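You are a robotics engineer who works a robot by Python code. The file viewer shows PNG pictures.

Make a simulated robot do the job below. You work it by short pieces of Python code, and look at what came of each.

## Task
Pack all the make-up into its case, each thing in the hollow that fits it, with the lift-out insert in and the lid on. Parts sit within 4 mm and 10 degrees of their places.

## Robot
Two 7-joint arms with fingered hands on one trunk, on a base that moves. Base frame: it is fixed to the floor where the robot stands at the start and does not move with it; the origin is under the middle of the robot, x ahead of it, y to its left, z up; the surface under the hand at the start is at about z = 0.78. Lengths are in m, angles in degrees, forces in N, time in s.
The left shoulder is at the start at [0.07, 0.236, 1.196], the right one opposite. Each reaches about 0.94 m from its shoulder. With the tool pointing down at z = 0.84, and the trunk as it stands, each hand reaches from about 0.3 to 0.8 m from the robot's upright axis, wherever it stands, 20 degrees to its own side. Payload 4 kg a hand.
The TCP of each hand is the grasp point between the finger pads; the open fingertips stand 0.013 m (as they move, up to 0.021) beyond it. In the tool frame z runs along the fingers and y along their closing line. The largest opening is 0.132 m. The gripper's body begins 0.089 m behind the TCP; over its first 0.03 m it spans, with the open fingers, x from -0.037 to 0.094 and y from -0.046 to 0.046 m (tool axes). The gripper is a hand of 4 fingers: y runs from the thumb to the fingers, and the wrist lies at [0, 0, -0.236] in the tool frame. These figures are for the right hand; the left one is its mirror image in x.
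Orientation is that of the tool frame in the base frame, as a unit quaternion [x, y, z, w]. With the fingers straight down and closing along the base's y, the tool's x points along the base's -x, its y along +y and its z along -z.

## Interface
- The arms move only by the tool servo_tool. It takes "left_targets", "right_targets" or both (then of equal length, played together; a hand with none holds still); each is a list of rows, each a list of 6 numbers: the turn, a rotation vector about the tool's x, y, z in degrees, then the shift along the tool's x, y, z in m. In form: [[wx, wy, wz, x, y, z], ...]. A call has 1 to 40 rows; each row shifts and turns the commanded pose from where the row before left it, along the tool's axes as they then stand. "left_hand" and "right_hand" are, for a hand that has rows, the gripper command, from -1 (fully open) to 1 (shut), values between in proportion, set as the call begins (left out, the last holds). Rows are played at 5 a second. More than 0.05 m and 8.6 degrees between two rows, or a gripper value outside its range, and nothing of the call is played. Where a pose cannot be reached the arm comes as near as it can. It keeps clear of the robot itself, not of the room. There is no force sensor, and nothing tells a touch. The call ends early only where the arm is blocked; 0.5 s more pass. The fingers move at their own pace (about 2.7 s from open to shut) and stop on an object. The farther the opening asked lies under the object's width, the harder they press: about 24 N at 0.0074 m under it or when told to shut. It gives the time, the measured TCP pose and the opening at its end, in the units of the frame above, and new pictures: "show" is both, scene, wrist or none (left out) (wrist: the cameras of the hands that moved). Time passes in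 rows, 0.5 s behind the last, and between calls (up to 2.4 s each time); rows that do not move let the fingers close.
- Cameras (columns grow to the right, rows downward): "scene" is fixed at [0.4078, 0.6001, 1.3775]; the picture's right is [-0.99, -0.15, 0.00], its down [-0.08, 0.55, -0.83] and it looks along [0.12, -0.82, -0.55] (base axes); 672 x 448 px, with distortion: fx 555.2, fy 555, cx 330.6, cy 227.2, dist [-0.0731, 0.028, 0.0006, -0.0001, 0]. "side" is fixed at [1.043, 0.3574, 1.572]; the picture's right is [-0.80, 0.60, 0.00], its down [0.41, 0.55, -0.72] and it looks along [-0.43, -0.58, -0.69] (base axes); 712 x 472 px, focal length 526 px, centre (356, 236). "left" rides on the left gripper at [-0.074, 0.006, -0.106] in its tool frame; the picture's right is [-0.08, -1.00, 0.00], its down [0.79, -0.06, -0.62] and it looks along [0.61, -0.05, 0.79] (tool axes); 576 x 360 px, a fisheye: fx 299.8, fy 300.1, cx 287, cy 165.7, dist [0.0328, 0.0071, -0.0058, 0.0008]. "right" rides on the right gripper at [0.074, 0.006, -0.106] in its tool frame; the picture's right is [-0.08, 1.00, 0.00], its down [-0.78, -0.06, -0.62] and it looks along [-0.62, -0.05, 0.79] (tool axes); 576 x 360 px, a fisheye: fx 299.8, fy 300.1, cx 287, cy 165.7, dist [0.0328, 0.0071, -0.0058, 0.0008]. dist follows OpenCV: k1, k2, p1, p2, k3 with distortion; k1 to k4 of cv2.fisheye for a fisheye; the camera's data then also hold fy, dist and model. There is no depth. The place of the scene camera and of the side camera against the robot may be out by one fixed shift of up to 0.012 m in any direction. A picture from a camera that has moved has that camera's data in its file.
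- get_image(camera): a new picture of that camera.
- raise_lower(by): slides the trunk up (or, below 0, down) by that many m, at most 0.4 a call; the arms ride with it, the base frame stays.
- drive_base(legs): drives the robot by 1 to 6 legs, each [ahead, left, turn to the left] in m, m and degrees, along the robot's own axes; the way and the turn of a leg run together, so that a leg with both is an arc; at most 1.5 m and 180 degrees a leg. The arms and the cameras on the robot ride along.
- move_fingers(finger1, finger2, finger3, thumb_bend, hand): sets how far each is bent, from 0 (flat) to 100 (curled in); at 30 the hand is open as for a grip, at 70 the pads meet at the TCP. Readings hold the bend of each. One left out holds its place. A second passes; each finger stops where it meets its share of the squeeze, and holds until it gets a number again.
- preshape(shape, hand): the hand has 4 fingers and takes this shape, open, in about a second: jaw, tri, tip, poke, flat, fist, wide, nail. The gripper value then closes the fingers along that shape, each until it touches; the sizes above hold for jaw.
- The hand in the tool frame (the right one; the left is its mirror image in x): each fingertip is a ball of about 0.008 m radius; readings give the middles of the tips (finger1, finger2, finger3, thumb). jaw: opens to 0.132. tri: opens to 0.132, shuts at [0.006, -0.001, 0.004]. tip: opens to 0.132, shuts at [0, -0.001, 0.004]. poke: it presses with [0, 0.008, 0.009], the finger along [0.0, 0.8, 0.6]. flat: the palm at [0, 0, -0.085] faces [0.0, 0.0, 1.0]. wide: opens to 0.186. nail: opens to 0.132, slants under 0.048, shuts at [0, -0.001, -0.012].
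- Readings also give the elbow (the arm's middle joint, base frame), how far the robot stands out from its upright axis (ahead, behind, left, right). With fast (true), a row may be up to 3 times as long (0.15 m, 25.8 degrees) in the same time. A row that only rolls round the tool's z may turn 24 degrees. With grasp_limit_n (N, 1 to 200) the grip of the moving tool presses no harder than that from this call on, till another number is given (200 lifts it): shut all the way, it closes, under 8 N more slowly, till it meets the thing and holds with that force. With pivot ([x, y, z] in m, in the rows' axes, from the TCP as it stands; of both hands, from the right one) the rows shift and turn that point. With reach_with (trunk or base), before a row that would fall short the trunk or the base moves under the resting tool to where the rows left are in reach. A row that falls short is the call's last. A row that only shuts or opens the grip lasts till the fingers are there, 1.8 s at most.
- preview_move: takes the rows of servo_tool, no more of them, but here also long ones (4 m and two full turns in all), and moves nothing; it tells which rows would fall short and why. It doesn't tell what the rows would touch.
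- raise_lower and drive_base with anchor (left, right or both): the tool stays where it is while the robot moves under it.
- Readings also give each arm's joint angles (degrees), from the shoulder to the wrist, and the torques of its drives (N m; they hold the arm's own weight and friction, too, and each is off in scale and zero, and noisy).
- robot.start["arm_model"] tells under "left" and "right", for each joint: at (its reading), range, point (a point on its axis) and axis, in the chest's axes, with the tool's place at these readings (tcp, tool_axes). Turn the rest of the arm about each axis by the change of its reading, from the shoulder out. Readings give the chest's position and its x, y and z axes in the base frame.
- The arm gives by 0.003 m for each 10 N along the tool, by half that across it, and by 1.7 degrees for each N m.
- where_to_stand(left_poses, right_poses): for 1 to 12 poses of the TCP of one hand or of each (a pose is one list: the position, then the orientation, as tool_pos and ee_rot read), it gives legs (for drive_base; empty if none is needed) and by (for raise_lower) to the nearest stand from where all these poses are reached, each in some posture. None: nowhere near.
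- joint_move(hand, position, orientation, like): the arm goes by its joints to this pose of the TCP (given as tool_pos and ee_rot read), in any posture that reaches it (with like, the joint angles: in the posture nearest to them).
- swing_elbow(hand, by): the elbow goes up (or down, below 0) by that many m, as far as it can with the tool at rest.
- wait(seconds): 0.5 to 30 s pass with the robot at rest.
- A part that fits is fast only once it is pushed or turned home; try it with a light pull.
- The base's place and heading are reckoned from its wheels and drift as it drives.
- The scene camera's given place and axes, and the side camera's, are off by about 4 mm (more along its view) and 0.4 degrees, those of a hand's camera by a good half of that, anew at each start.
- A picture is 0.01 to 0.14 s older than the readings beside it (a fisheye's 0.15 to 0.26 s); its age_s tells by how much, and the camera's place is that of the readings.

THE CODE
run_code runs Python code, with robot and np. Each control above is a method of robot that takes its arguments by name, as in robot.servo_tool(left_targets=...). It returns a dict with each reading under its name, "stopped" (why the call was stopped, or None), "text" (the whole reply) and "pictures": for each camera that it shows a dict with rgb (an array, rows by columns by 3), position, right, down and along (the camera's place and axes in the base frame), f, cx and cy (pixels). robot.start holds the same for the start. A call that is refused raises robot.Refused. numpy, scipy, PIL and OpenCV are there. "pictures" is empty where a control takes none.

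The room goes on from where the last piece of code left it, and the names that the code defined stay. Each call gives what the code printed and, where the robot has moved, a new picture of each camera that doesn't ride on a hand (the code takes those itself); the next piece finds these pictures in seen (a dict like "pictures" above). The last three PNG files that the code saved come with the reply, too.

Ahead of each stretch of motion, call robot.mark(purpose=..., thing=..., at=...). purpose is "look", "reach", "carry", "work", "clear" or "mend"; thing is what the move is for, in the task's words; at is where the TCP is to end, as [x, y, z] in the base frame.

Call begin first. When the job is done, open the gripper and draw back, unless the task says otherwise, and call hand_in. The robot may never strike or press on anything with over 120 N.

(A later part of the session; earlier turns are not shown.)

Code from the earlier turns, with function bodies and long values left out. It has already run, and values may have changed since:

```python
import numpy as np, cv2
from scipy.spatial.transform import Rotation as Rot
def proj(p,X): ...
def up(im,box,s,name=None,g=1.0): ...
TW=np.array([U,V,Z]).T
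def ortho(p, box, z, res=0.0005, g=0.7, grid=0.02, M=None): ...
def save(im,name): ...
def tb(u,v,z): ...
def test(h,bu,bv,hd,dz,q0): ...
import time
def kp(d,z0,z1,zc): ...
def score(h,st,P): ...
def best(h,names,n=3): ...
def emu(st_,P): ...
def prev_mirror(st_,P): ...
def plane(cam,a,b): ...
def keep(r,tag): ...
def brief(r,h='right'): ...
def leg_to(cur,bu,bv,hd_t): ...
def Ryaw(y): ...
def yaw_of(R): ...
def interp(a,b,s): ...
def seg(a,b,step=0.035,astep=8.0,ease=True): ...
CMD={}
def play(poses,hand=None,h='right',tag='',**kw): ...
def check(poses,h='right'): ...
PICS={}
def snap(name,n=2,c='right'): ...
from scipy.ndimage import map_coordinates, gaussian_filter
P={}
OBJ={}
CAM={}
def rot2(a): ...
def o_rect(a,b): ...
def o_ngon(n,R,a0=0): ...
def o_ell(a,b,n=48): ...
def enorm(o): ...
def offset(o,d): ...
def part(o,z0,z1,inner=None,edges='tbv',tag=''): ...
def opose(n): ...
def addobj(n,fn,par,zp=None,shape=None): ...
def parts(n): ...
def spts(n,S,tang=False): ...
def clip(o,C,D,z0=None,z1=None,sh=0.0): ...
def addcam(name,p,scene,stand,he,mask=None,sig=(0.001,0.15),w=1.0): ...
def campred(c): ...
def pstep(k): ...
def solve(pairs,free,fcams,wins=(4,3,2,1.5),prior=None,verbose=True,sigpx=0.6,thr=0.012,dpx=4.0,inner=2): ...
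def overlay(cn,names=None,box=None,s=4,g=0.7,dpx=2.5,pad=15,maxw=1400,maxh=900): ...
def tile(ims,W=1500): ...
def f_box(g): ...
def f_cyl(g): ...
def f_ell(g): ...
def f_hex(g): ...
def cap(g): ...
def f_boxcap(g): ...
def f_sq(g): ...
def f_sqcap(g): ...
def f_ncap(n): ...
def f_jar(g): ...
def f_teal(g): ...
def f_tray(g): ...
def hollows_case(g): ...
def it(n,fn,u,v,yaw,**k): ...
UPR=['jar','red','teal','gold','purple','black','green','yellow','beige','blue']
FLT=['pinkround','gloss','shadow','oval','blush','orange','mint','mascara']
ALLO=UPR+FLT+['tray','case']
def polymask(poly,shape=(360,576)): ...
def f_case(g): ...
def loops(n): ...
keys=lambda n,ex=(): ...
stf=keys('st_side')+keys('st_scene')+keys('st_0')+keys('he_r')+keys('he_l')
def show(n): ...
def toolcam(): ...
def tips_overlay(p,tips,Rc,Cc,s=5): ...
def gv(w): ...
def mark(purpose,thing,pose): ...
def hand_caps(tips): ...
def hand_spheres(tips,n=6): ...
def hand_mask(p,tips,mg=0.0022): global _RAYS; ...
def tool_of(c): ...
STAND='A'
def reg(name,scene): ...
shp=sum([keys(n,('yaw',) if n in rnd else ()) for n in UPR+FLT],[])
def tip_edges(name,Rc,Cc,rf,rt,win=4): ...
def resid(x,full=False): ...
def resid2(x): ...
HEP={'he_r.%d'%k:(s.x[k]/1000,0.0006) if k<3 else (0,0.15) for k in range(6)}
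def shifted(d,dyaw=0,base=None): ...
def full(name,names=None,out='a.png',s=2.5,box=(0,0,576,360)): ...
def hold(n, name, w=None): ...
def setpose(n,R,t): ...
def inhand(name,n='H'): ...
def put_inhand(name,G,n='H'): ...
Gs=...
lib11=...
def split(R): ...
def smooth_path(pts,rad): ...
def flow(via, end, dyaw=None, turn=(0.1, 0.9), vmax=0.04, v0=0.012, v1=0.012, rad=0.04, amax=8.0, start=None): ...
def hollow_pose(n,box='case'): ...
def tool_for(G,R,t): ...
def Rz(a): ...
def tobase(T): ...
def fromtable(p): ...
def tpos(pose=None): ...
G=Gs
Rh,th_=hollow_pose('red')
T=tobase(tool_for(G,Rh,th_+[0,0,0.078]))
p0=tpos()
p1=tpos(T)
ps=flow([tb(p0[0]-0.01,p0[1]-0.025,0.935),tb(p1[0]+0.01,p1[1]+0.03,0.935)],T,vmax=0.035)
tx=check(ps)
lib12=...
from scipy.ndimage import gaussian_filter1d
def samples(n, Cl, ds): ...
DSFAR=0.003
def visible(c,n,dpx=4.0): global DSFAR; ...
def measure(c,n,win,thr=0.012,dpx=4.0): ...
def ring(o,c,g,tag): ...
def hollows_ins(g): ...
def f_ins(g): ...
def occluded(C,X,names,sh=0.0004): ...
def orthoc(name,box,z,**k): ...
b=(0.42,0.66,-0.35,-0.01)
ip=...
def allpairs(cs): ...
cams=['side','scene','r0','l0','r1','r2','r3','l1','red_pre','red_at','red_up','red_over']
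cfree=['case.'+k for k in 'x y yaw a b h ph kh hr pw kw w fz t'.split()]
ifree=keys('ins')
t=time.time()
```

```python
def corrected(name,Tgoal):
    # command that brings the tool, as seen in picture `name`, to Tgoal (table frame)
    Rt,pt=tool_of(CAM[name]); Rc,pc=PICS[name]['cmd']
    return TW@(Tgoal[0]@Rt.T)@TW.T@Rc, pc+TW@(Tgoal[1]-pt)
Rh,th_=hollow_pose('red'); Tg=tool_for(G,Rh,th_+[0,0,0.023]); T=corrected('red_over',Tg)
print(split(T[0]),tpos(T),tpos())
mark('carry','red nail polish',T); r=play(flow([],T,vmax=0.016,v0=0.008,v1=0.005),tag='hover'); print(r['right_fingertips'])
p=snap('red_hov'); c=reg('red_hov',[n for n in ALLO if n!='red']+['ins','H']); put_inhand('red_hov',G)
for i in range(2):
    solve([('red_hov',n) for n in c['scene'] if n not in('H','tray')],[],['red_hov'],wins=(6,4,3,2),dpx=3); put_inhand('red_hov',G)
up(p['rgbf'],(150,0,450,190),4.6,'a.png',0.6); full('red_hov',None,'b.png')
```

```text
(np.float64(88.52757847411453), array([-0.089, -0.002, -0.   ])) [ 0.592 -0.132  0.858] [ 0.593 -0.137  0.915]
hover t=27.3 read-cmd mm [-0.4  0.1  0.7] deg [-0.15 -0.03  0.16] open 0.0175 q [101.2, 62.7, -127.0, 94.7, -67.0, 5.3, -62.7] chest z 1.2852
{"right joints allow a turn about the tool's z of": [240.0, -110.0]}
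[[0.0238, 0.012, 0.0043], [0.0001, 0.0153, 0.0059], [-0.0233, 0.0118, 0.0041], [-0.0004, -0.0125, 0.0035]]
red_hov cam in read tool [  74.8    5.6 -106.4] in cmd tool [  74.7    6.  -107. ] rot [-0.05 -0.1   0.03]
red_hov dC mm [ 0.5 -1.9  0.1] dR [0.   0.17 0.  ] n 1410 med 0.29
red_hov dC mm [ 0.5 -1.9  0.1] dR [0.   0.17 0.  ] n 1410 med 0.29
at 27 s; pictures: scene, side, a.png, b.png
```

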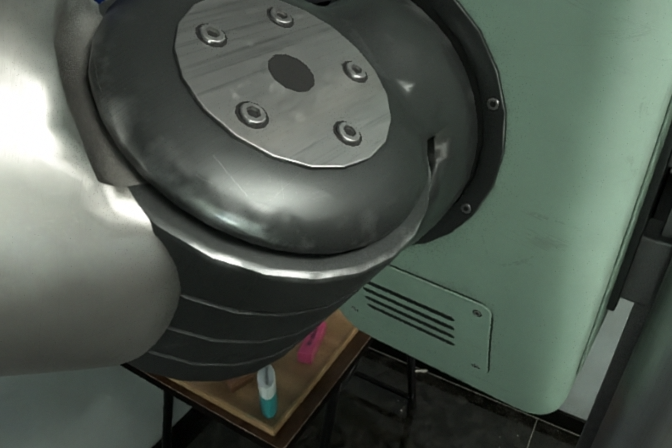

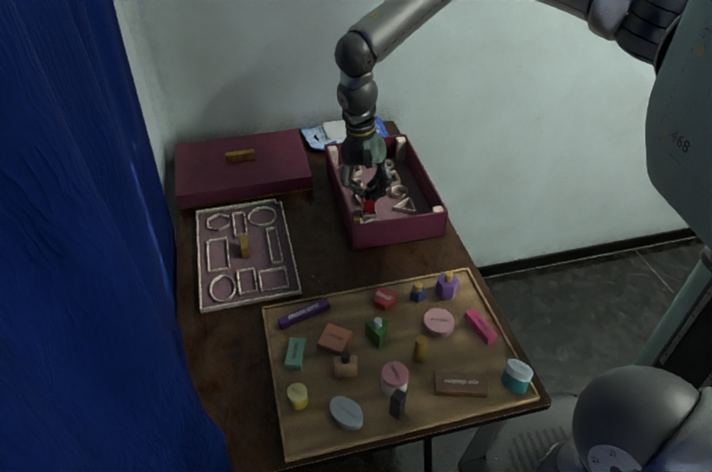

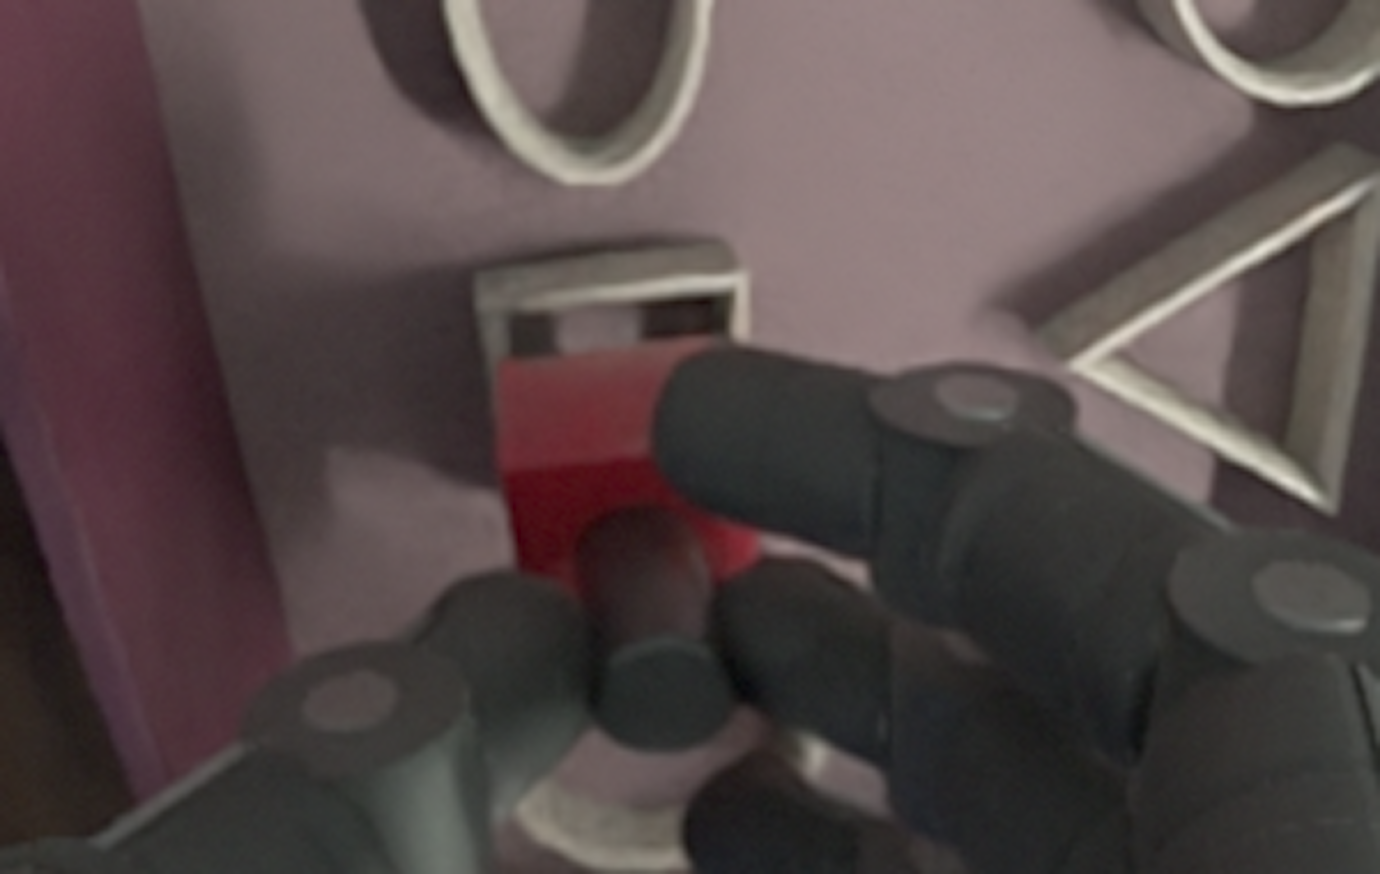

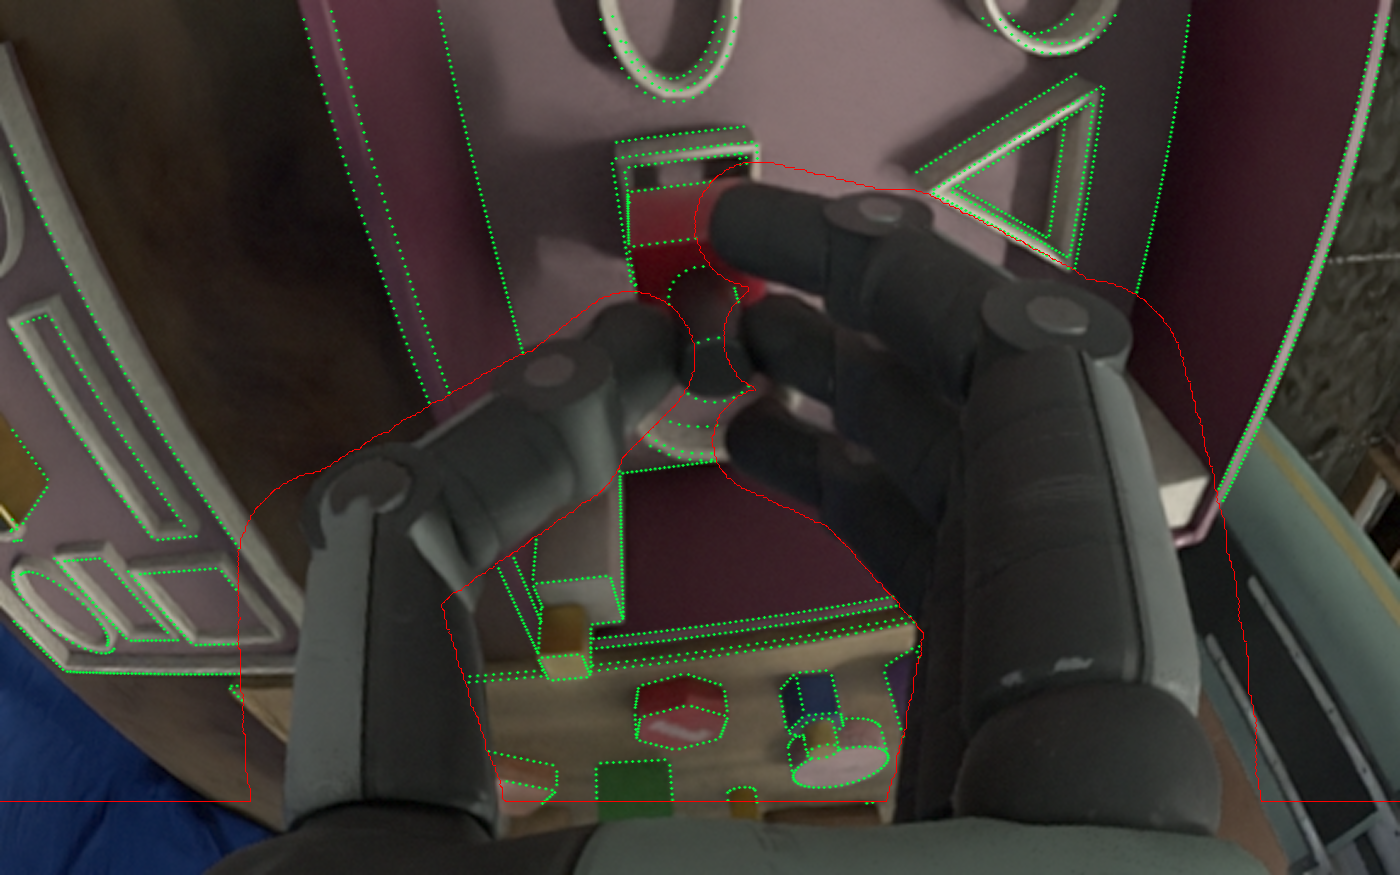

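```python
_samples=samples
def samples(n,Cl,ds):
    S=_samples(n,Cl,ds)
    if ds>DSFAR and len(S): S[S[:,6]!=0,7]*=0.15
    return S
cams=['side','scene','r0','l0','r1','r2','r3','l1','red_pre','red_at','red_up','red_over','red_hov']
P['case.t']=0.002; P['ins.t']=0.0025
hol=[k for k in keys('case') if k not in cfree]
pri=dict(HEP); 
for k in hol: pri[k]=(P[k],0.001 if k[-1] in 'xy' else 0.002)
solve(allpairs(cams),stf+shp+['g.zt','g.zc','g.zi']+cfree+ifree+hol,cams,wins=(3,2,2,1.5,1.5),dpx=3,prior=pri)
for n in ['case','ins','g','he_r','red']: show(n)
put_inhand('red_hov',G); save(overlay('red_hov',['case','H'],(230,0,470,130),6,g=0.6),'a.png')
print('item vs hollow',(opose('H')[1]-hollow_pose('red')[1])*1000,P['H.yaw']-P['case.yaw'],P['H.rx'],P['H.ry'])
put_inhand('red_over',G); save(overlay('red_over',['case','H'],(230,0,440,110),6.5,g=0.6),'b.png')
```

```text
side dC mm [ 4.  -0.1  2.3] dR [-0.08  0.31  0.23] n 1989 med 0.3
scene dC mm [ 1.4 -1.1  3.8] dR [-0.15  0.26  0.05] n 1881 med 0.3
r0 dC mm [-0.2 -0.4  0. ] dR [ 0.02 -0.02 -0.02] n 1474 med 0.28
l0 dC mm [ 0.2  0.3 -0.2] dR [ 0.04 -0.01  0.06] n 558 med 0.32
r1 dC mm [-1.5  0.8  0.1] dR [-0.09  0.04 -0.02] n 1472 med 0.29
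r2 dC mm [-0.   0.7  0.4] dR [-0.05 -0.02 -0.01] n 1330 med 0.33
r3 dC mm [1.7 0.9 0.4] dR [ 0.07 -0.03 -0.05] n 1024 med 0.26
l1 dC mm [-0.5 -0.  -0.2] dR [-0.04  0.12 -0.05] n 711 med 0.35
red_pre dC mm [-1.  -0.7  0.5] dR [ 0.   -0.02  0.03] n 1052 med 0.26
red_at dC mm [ 0.7  0.7 -2. ] dR [-0.01  0.04  0.01] n 974 med 0.21
red_up dC mm [ 0.3  0.9 -0.1] dR [ 0.04 -0.02 -0.01] n 849 med 0.29
red_over dC mm [-0.5 -1.8  0.4] dR [-0.01  0.01  0.  ] n 1507 med 0.35
red_hov dC mm [ 0.8 -0.2  0.1] dR [0.03 0.07 0.  ] n 1408 med 0.23
case {'x': 541.7, 'y': -189.1, 'yaw': -0.7, 'a': 197.1, 'b': 296.4, 'w': 4.7, 'h': 64.5, 'pw': 20.7, 'ph': 59.7, 'kw': 11.3, 'kh': 76.1, 't': 2.3, 'hr': 12.9, 'jar': 46.7, 'red': 28.9, 'teala': 47.0, 'tealb': 25.8, 'gold': 21.5, 'purple': 22.6, 'black': 20.2, 'green': 27.0, 'yellow': 34.3, 'beigea': 39.0, 'beigeb': 20.9, 'blue': 18.0, 'jarx': 45.5, 'blackx': -46.9, 'jary': 110.2, 'blacky': 109.9, 'redx': 45.3, 'greenx': -45.1, 'redy': 55.1, 'greeny': 55.2, 'tealx': 45.4, 'yellowx': -45.4, 'tealy': -0.1, 'yellowy': 0.2, 'goldx': 45.9, 'beigex': -46.8, 'goldy': -55.4, 'beigey': -55.0, 'purplex': 45.7, 'bluex': -46.6, 'purpley': -110.4, 'bluey': -110.3, 'fz': 4.6}
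ins {'x': 869.8, 'y': -90.7, 'yaw': 0.1, 'a': 194.3, 'b': 294.9, 'nt': 12.9, 'h': 9.1, 'w': 3.5, 'fz': 3.0, 't': 4.0, 'hr': 5.9, 'hw': 14.2, 'hl': 42.1, 'hh': 26.8, 'pinkround': 56.6, 'ovala': 61.8, 'ovalb': 43.4, 'blush': 24.6, 'orange': 49.0, 'glossa': 71.0, 'glossb': 21.2, 'shadowa': 85.8, 'shadowb': 37.3, 'minta': 56.5, 'mintb': 28.8, 'mascaraa': 101.3, 'mascarab': 17.3, 'pinkroundx': -48.9, 'pinkroundy': -98.1, 'ovalx': 51.6, 'ovaly': 98.6, 'blushx': 49.6, 'blushy': -102.3, 'orangex': -48.5, 'orangey': 98.4, 'glossx': 3.3, 'glossy': -85.2, 'shadowx': 55.9, 'shadowy': 0.1, 'mintx': 3.6, 'minty': 90.4, 'mascarax': -62.7, 'mascaray': -0.1}
g {'zt': 784.2, 'zc': 786.4, 'zi': 781.2}
he_r {'0': 0.5, '1': -0.5, '2': 2.0, '3': -0.2, '4': -0.1, '5': 0.0}
red {'x': 700.1, 'y': 123.5, 'yaw': 8.2, 'a': 25.9, 'h': 29.3, 'c': 13.5, 'H': 55.4}
item vs hollow [ 2.049  2.293 19.651] -0.0024152104548839093 0.3420470152222059 -0.1538033392414232
at 27 s; pictures: a.png, b.png
```

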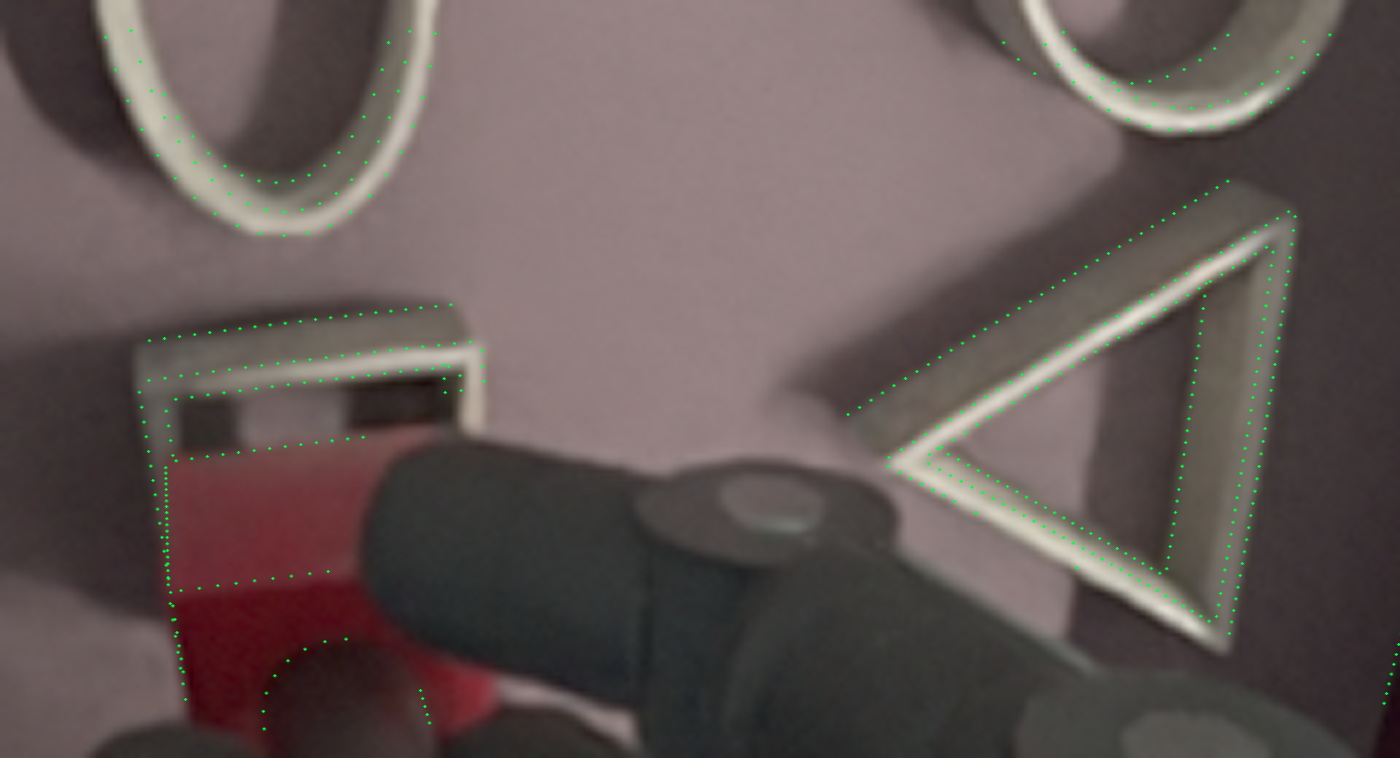

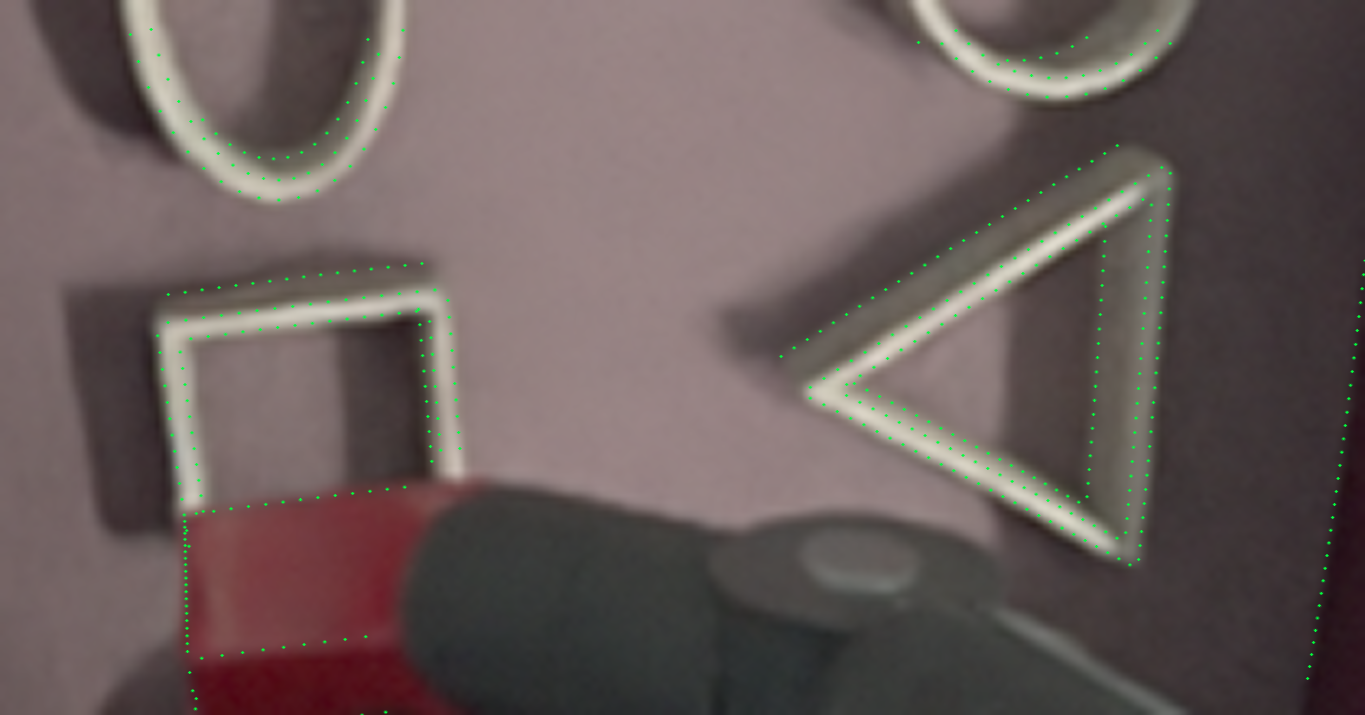

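```python
lib13=r'''
NOW=[n for n in ALLO if n not in ('red','tray')]+['ins']   # things standing in the scene
def look(name,G=None,n=2,wins=(7,5,3,2,1.5),skip=(),mg=0.002):
    p=snap(name,n); c=addcam(name,p,NOW+(['H'] if G is not None else []),STAND,'r',hand_mask(p,p['read']['right_fingertips'],mg))
    for w in (wins[:3],wins[2:]):
        if G is not None: put_inhand(name,G)
        solve([(name,k) for k in NOW if k not in skip],[],[name],wins=w,dpx=3,verbose=(w is not wins[:3] and len(w) and w[-1]==wins[-1]))
    if G is not None: put_inhand(name,G)
    return c
def refit(name,G,sz=0.0003,wins=(3,2,1.5,1.5),mg=0.0008,fix=(),sang=10):
    c=CAM[name]; m0=c['mask']; c['mask']=hand_mask(PICS[name],PICS[name]['read']['right_fingertips'],mg); put_inhand(name,G)
    pr={'H.z':(P['H.z'],sz),'H.rx':(P['H.rx'],sang),'H.ry':(P['H.ry'],sang)}
    st_,sd=solve([(name,'H')],[k for k in keys('H') if k.split('.')[1] not in fix],[],wins=wins,dpx=2,thr=0.008,prior=pr); c['mask']=m0
    G1=inhand(name); print('in hand: bottom',np.round(G1[1]*1000,1),'up',np.round(np.degrees(G1[0][:2,2]),1),'yaw %.1f'%np.degrees(np.arctan2(G1[0][1,0],G1[0][0,0])),'fit',list(st_.values()))
    return G1
def vs_hollow(n,box='case',yaw0=0):
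    Rh,t=hollow_pose(n,box); d=(opose('H')[1]-t)*1000
    print('%s vs hollow mm'%n,np.round(d,1),'yaw %.1f tilt %.1f %.1f'%((P['H.yaw']-P[box+'.yaw']-yaw0+180)%360-180,P['H.rx'],P['H.ry'])); return d
def goal(n,G,h,yaw0=0,box='case',d=(0,0)):
    Rh,t=hollow_pose(n,box); return tool_for(G,Rh@Rz(yaw0),t+np.array([d[0],d[1],h]))
def zoom(name,names,out='a.png',box=(215,35,365,185),s=4.8,g=0.55):
    save(np.hstack([overlay(name,names,box,s,g=g),up(CAM[name]['rgbf'],box,min(s,900/(box[3]-box[1])),g=g)]),out)
'''
open('lib13.py','w').write(lib13); exec(lib13)
for k in ('black','green','yellow','beige','blue'): P['case.'+k+'x']=-0.0453
T=corrected('red_hov',goal('red',G,0.0155))
mark('carry','red nail polish',T); r=play(seg(CMD['right'],T,0.003),tag='rim')
look('red_rim',G); G1=refit('red_rim',G); vs_hollow('red'); zoom('red_rim',['case','H'])
```

```text
rim t=28.2 read-cmd mm [ 0.5 -0.1 -1. ] deg [-0.06  0.13  0.16] open 0.0175 q [100.7, 62.6, -127.2, 94.6, -66.8, 4.7, -62.7] chest z 1.2852
{"right joints allow a turn about the tool's z of": [240.0, -110.0]}
red_rim cam in read tool [  74.8    6.6 -107.6] in cmd tool [  74.6    6.1 -106.8] rot [-0.1   0.14  0.07]
red_rim dC mm [-0.5 -0.1  0.2] dR [ 0.38 -0.12  0.01] n 1401 med 0.23
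in hand: bottom [ 0.1 -0.8 52.6] up [-0.1  4.9] yaw -91.8 fit [(99, 110, 0.15637503845331102)]
red vs hollow mm [-1.1  0.  15.5] yaw 1.0 tilt 0.0 0.2
at 28 s; pictures: scene, side, a.png
```

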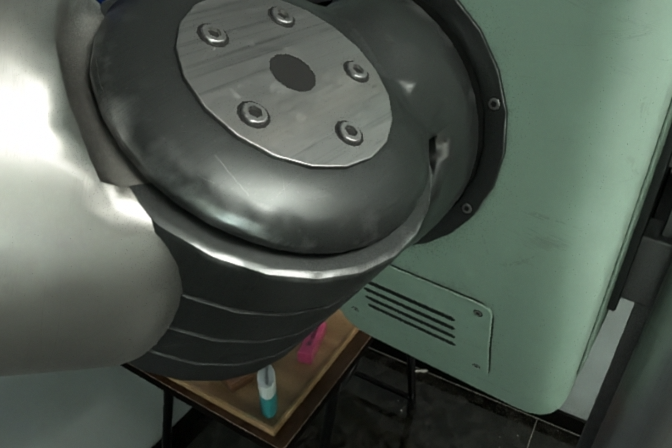

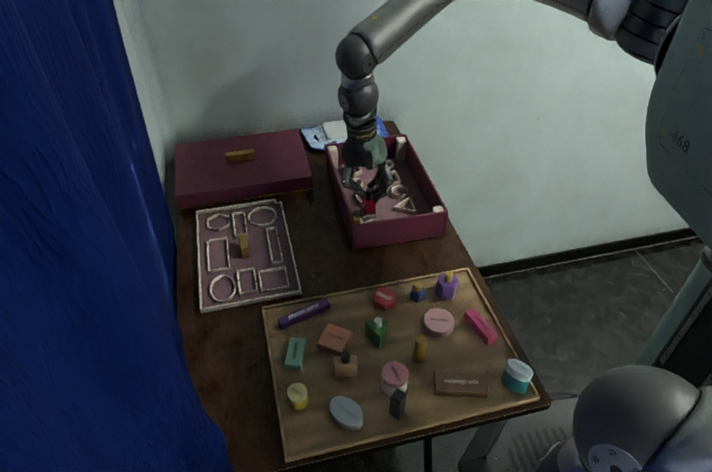

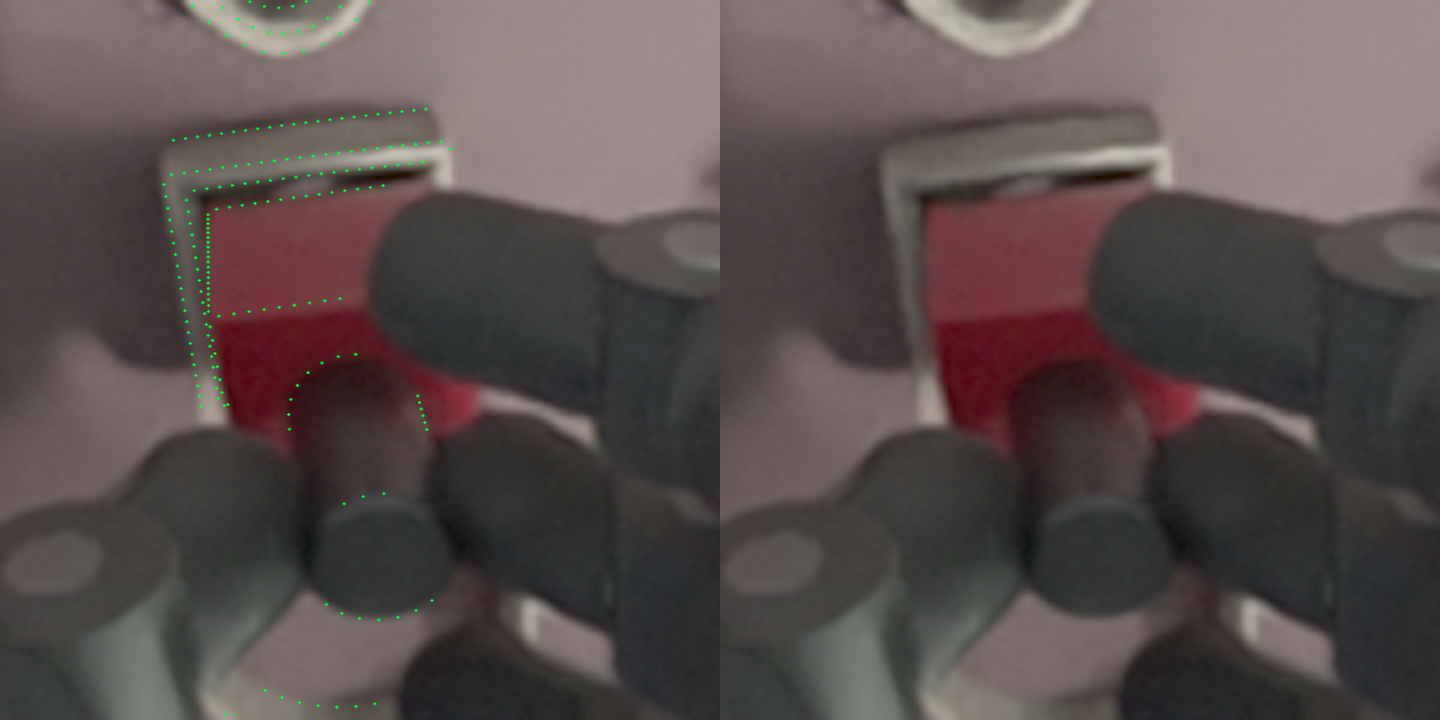

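```python
G=G1
def insert(n,name,G,h0,h1=0.0005,yaw0=0,box='case',d=(0,0),step=0.0035):
    Ta=corrected(name,goal(n,G,h0,yaw0,box,d)); Tb=corrected(name,goal(n,G,h1,yaw0,box,d))
    return [Ta]+seg(Ta,Tb,step,ease=False)
ps=insert('red','red_rim',G,0.015,d=(-0.0002,0))
mark('carry','red nail polish',ps[-1]); r=play(ps,tag='in'); print(r['right_fingertips'],r['right_joint torques'])
look('red_in',G); G1=refit('red_in',G); vs_hollow('red'); zoom('red_in',['case','H'])
```

```text
in t=29.8 read-cmd mm [ 0.2  0.2 -0.1] deg [-0.11  0.15 -0.13] open 0.0175 q [95.5, 62.8, -122.9, 92.9, -66.5, 3.1, -63.1] chest z 1.285
{"right joints allow a turn about the tool's z of": [240.0, -110.0]}
[[0.0238, 0.012, 0.0043], [0.0001, 0.0153, 0.0059], [-0.0233, 0.0118, 0.0041], [-0.0004, -0.0125, 0.0035]] [17.91, -2.83, 8.25, 0.21, -0.29, -0.01, 0.01]
red_in cam in read tool [  75.5    6.5 -106.1] in cmd tool [  75.     5.9 -106.3] rot [-0.17 -0.01 -0.05]
red_in dC mm [-0.9  1.1  0.4] dR [-0.21 -0.06 -0.15] n 1451 med 0.43
in hand: bottom [-1.3 -0.8 52.6] up [1.3 5.1] yaw -92.9 fit [(71, 84, 0.20961280183311773)]
red vs hollow mm [-0.8  1.1 -0.4] yaw 1.0 tilt 1.0 -0.1
at 30 s; pictures: scene, side, a.png
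```

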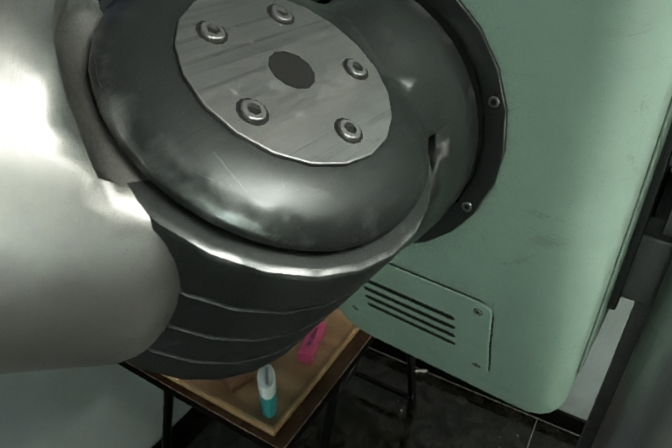

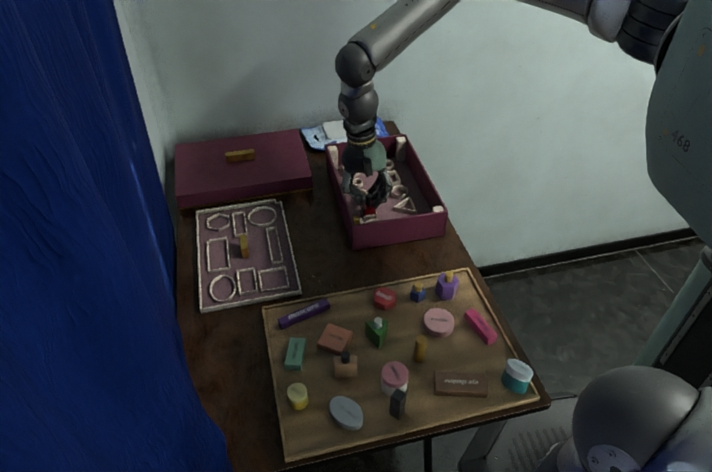

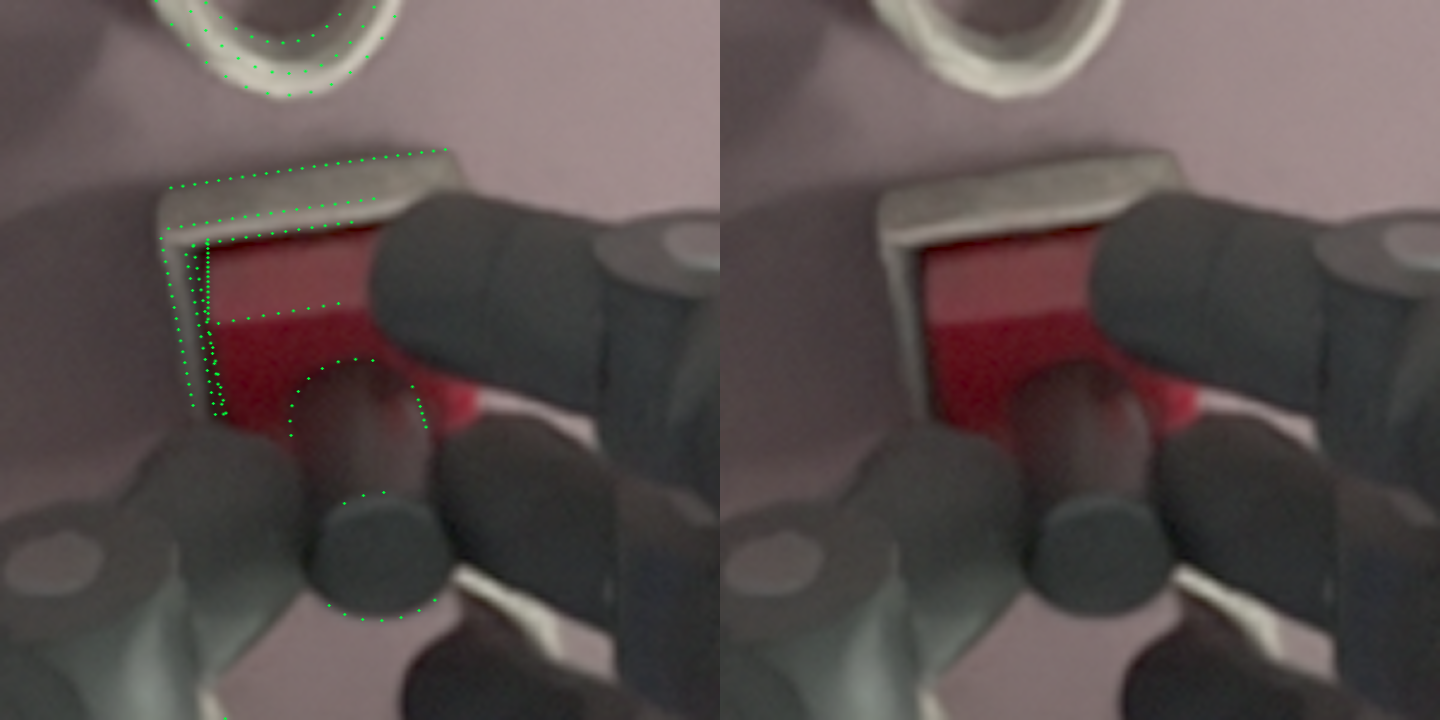

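```python
HM={'f':np.array([[74,60.4,-49.4,71,-18],[29,52,-44.4,43,-12.3],[6,38,-41,24,-13]])/1000,
    't':np.array([[75,57,-47.4,69.7,-17.6],[53,56,-47,54,-13],[31,55.3,-46.6,37.4,-16.8],[14.5,45,-41,24.5,-16],[8,41,-40,19,-16]])/1000}
def placed(n,yaw0=0,box='case'):
    # from now on thing n stands in its hollow; earlier pictures keep the old one
    m=n+'_p'; Rh,t=hollow_pose(n,box); addobj(m,OBJ[n]['fn'],dict(x=t[0],y=t[1],yaw=P[box+'.yaw']+yaw0,rx=0,ry=0,dz=0),zp=OBJ[box]['zp'],shape=n); NOW.append(m); return m
def check_placed(n,name,yaw0=0,box='case',fr=('x','y','yaw')):
    m=n+'_p'; st_,sd=solve([(c,m) for c in ([name] if isinstance(name,str) else name)],[m+'.'+k for k in fr],[],wins=(4,3,2,1.5),dpx=2,thr=0.008)
    Rh,t=hollow_pose(n,box); print(n,'placed: off mm',np.round((opose(m)[1]-t)*1000,1),'yaw %.1f'%((P[m+'.yaw']-P[box+'.yaw']-yaw0+180)%360-180),'tilt %.1f %.1f'%(P[m+'.rx'],P[m+'.ry']),list(st_.values()))
mark('clear','red nail polish',CMD['right'])
r=play([CMD['right']],hand=gv(0.030),tag='release'); print(r['right_fingertips'],r['right_bend'])
placed('red'); look('red_rel',skip=('red_p',)); check_placed('red','red_rel'); full('red_rel')
```

```text
release t=31.2 read-cmd mm [0.1 0.3 0.2] deg [-0.11  0.14 -0.03] open 0.0308 q [95.5, 62.8, -123.0, 92.9, -66.5, 3.1, -63.1] chest z 1.285
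{"right joints allow a turn about the tool's z of": [240.0, -110.0]}
[[0.023, 0.022, 0.0041], [0.0004, 0.0237, 0.0053], [-0.0231, 0.0219, 0.0039], [-0.0001, -0.0241, 0.004]] [61.0, 60.0, 61.0, 61.0]
red_rel cam in read tool [  75.5    6.4 -106.1] in cmd tool [  75.     6.1 -106.6] rot [-0.15 -0.03 -0.04]
red_rel dC mm [0.1 0.4 0.1] dR [-0.04  0.03 -0.02] n 1504 med 0.37
red placed: off mm [-0.1 -0.6  0. ] yaw -1.6 tilt 0.0 0.0 [(151, 181, 0.49732574092485116)]
at 31 s; pictures: scene, side, a.png
```

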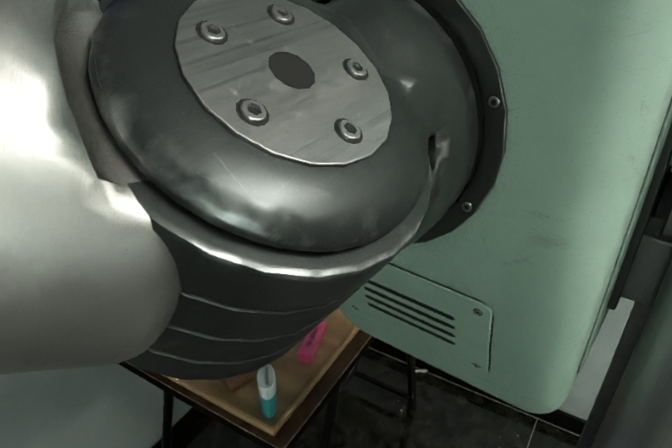

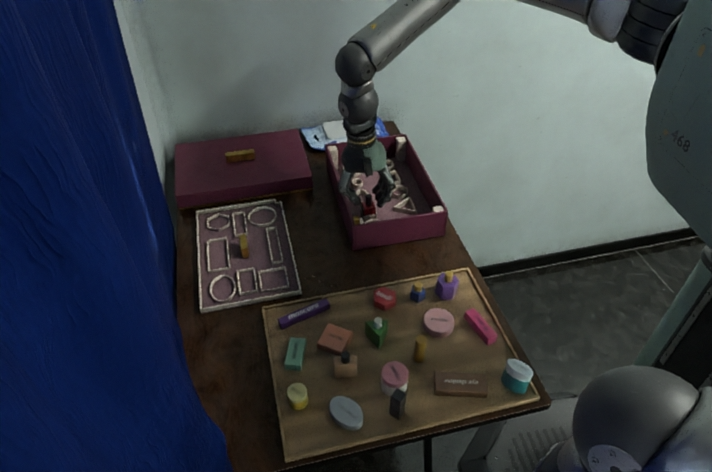

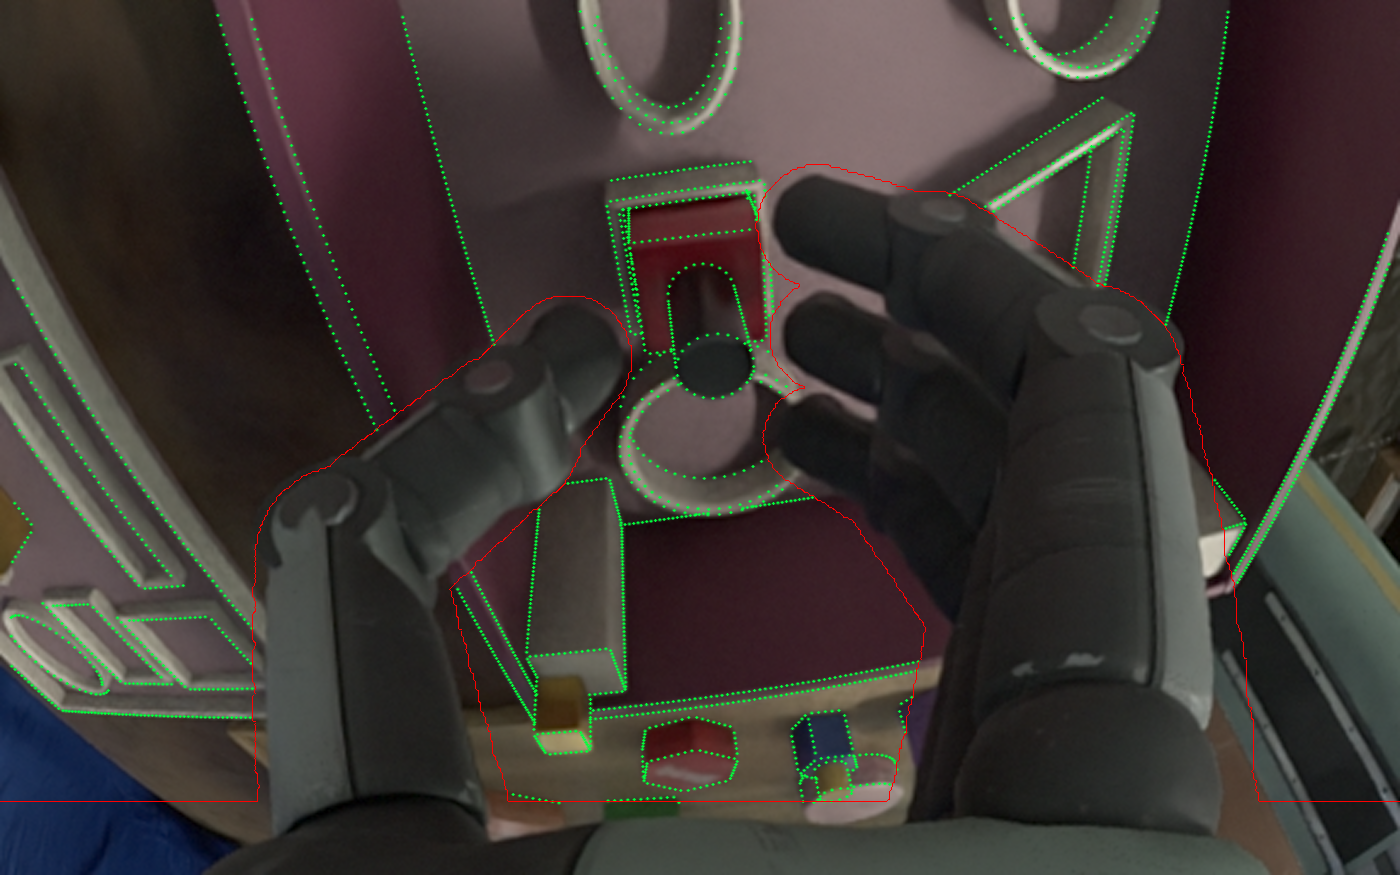

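```python
def f_case(g):
    out=[ring(o,c,g,k) for k,(o,c) in hollows_case(g).items()]
    o=o_rect(g('a'),g('b')); w=part(offset(o,g('w')),0,g('h'),o,edges='tb',tag='wall'); w['z0o']=-g('fz'); out.append(w)
    pw=g('pw')
    for sx in (1,-1):
        for sy in (1,-1): out.append(part(o_rect(pw,pw)+[sx*(g('a')/2-g('pi')),sy*(g('b')/2-g('pi'))],0,g('ph'),edges='tbv',tag='post'))
    kw=g('kw'); out.append(part(o_rect(kw,kw)+[g('a')/2-g('ki'),g('b')/2-g('ki')],g('ph'),g('kh'),edges='tbv',tag='key'))
    return out
P['case.pi']=0.0103; P['case.ki']=0.006; OBJ['case']['fn']=f_case
cfree=['case.'+k for k in 'x y yaw a b h ph kh hr pw kw w fz t pi ki'.split()]
cams=['side','scene','r0','l0','r1','r2','r3','l1','red_pre','red_at','red_up','red_over','red_hov','red_rim','red_rel']
def holprior():
    pri=dict(HEP)
    far=['jar','red','teal','gold','purple']; near=['black','green','yellow','beige','blue']
    mx=np.mean([P['case.redx'],P['case.tealx'],-P['case.greenx'],-P['case.yellowx']]); my=(P['case.jary']-P['case.purpley'])/4
    for i in range(5):
        for n,s in ((far[i],1),(near[i],-1)): pri['case.'+n+'x']=(s*mx,0.00025); pri['case.'+n+'y']=((2-i)*my,0.00025)
    for k in hol:
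        if k not in pri: pri[k]=(P[k],0.0015)
    return pri
solve(allpairs(cams),stf+shp+['g.zt','g.zc','g.zi']+cfree+ifree+hol+['red_p.x','red_p.y','red_p.yaw','red_p.dz'],cams,wins=(3,2.5,2,1.5,1.5),dpx=3,prior=holprior())
for n in ['case','g','he_r','red','red_p']: show(n)
save(overlay('red_rel',None,(80,0,330,190),5.6,g=0.6),'a.png'); save(overlay('red_rel',None,(330,0,576,250),3.6,g=0.6),'b.png'); save(overlay('red_rel',None,(170,180,400,340),5.6,g=0.6),'c.png')
```

```text
side dC mm [ 3.6 -0.7  1.3] dR [-0.09  0.25  0.23] n 1989 med 0.3
scene dC mm [ 1.7 -1.6  2.5] dR [-0.16  0.2   0.04] n 1888 med 0.29
r0 dC mm [-0.2 -0.4 -0.2] dR [ 0.04 -0.02 -0.03] n 1484 med 0.28
l0 dC mm [ 0.2  0.3 -0.2] dR [ 0.04 -0.01  0.07] n 561 med 0.31
r1 dC mm [-1.5  0.6 -0.1] dR [-0.04  0.02 -0.05] n 1484 med 0.29
r2 dC mm [-0.   0.6  0.1] dR [ 0.   -0.02 -0.02] n 1341 med 0.34
r3 dC mm [1.5 0.6 0.4] dR [ 0.03 -0.03 -0.06] n 1029 med 0.27
l1 dC mm [-0.5 -0.2 -0.2] dR [-0.04  0.11 -0.05] n 709 med 0.36
red_pre dC mm [-1.  -0.9  0.7] dR [-0.04 -0.01  0.02] n 1057 med 0.26
red_at dC mm [ 0.6  0.5 -1.7] dR [-0.06  0.05 -0.  ] n 974 med 0.2
red_up dC mm [0.2 0.7 0. ] dR [ 0.   -0.01 -0.02] n 848 med 0.29
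red_over dC mm [-0.4 -1.7  0.4] dR [-0.05 -0.01  0.02] n 1506 med 0.34
red_hov dC mm [0.9 0.  0.3] dR [-0.02  0.03  0.02] n 1404 med 0.24
red_rim dC mm [-0.3  0.1  0.3] dR [ 0.34 -0.16  0.04] n 1425 med 0.21
red_rel dC mm [0.3 0.5 0.2] dR [-0.07 -0.02  0.02] n 1615 med 0.36
case {'x': 542.2, 'y': -188.9, 'yaw': -0.7, 'a': 197.0, 'b': 296.4, 'w': 4.6, 'h': 64.5, 'pw': 20.2, 'ph': 60.2, 'kw': 11.4, 'kh': 76.1, 't': 2.1, 'hr': 13.0, 'jar': 47.0, 'red': 29.4, 'teala': 47.4, 'tealb': 26.2, 'gold': 22.0, 'purple': 22.8, 'black': 20.3, 'green': 27.3, 'yellow': 35.0, 'beigea': 39.0, 'beigeb': 21.0, 'blue': 17.6, 'jarx': 45.2, 'blackx': -45.3, 'jary': 110.3, 'blacky': 110.3, 'redx': 45.2, 'greenx': -45.1, 'redy': 55.2, 'greeny': 55.1, 'tealx': 45.3, 'yellowx': -45.3, 'tealy': 0.0, 'yellowy': 0.1, 'goldx': 45.3, 'beigex': -45.3, 'goldy': -55.3, 'beigey': -55.2, 'purplex': 45.3, 'bluex': -45.3, 'purpley': -110.4, 'bluey': -110.3, 'fz': 4.2, 'pi': 10.9, 'ki': 6.0}
g {'zt': 784.9, 'zc': 786.7, 'zi': 782.4}
he_r {'0': 0.5, '1': -0.4, '2': 1.9, '3': -0.2, '4': -0.1, '5': -0.0}
red {'x': 700.1, 'y': 123.1, 'yaw': 8.2, 'a': 25.8, 'h': 29.3, 'c': 13.6, 'H': 55.3}
red_p {'x': 587.9, 'y': -136.4, 'yaw': -3.0, 'rx': 0.0, 'ry': 0.0, 'dz': 1.9}
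at 31 s; pictures: a.png, b.png, c.png
```

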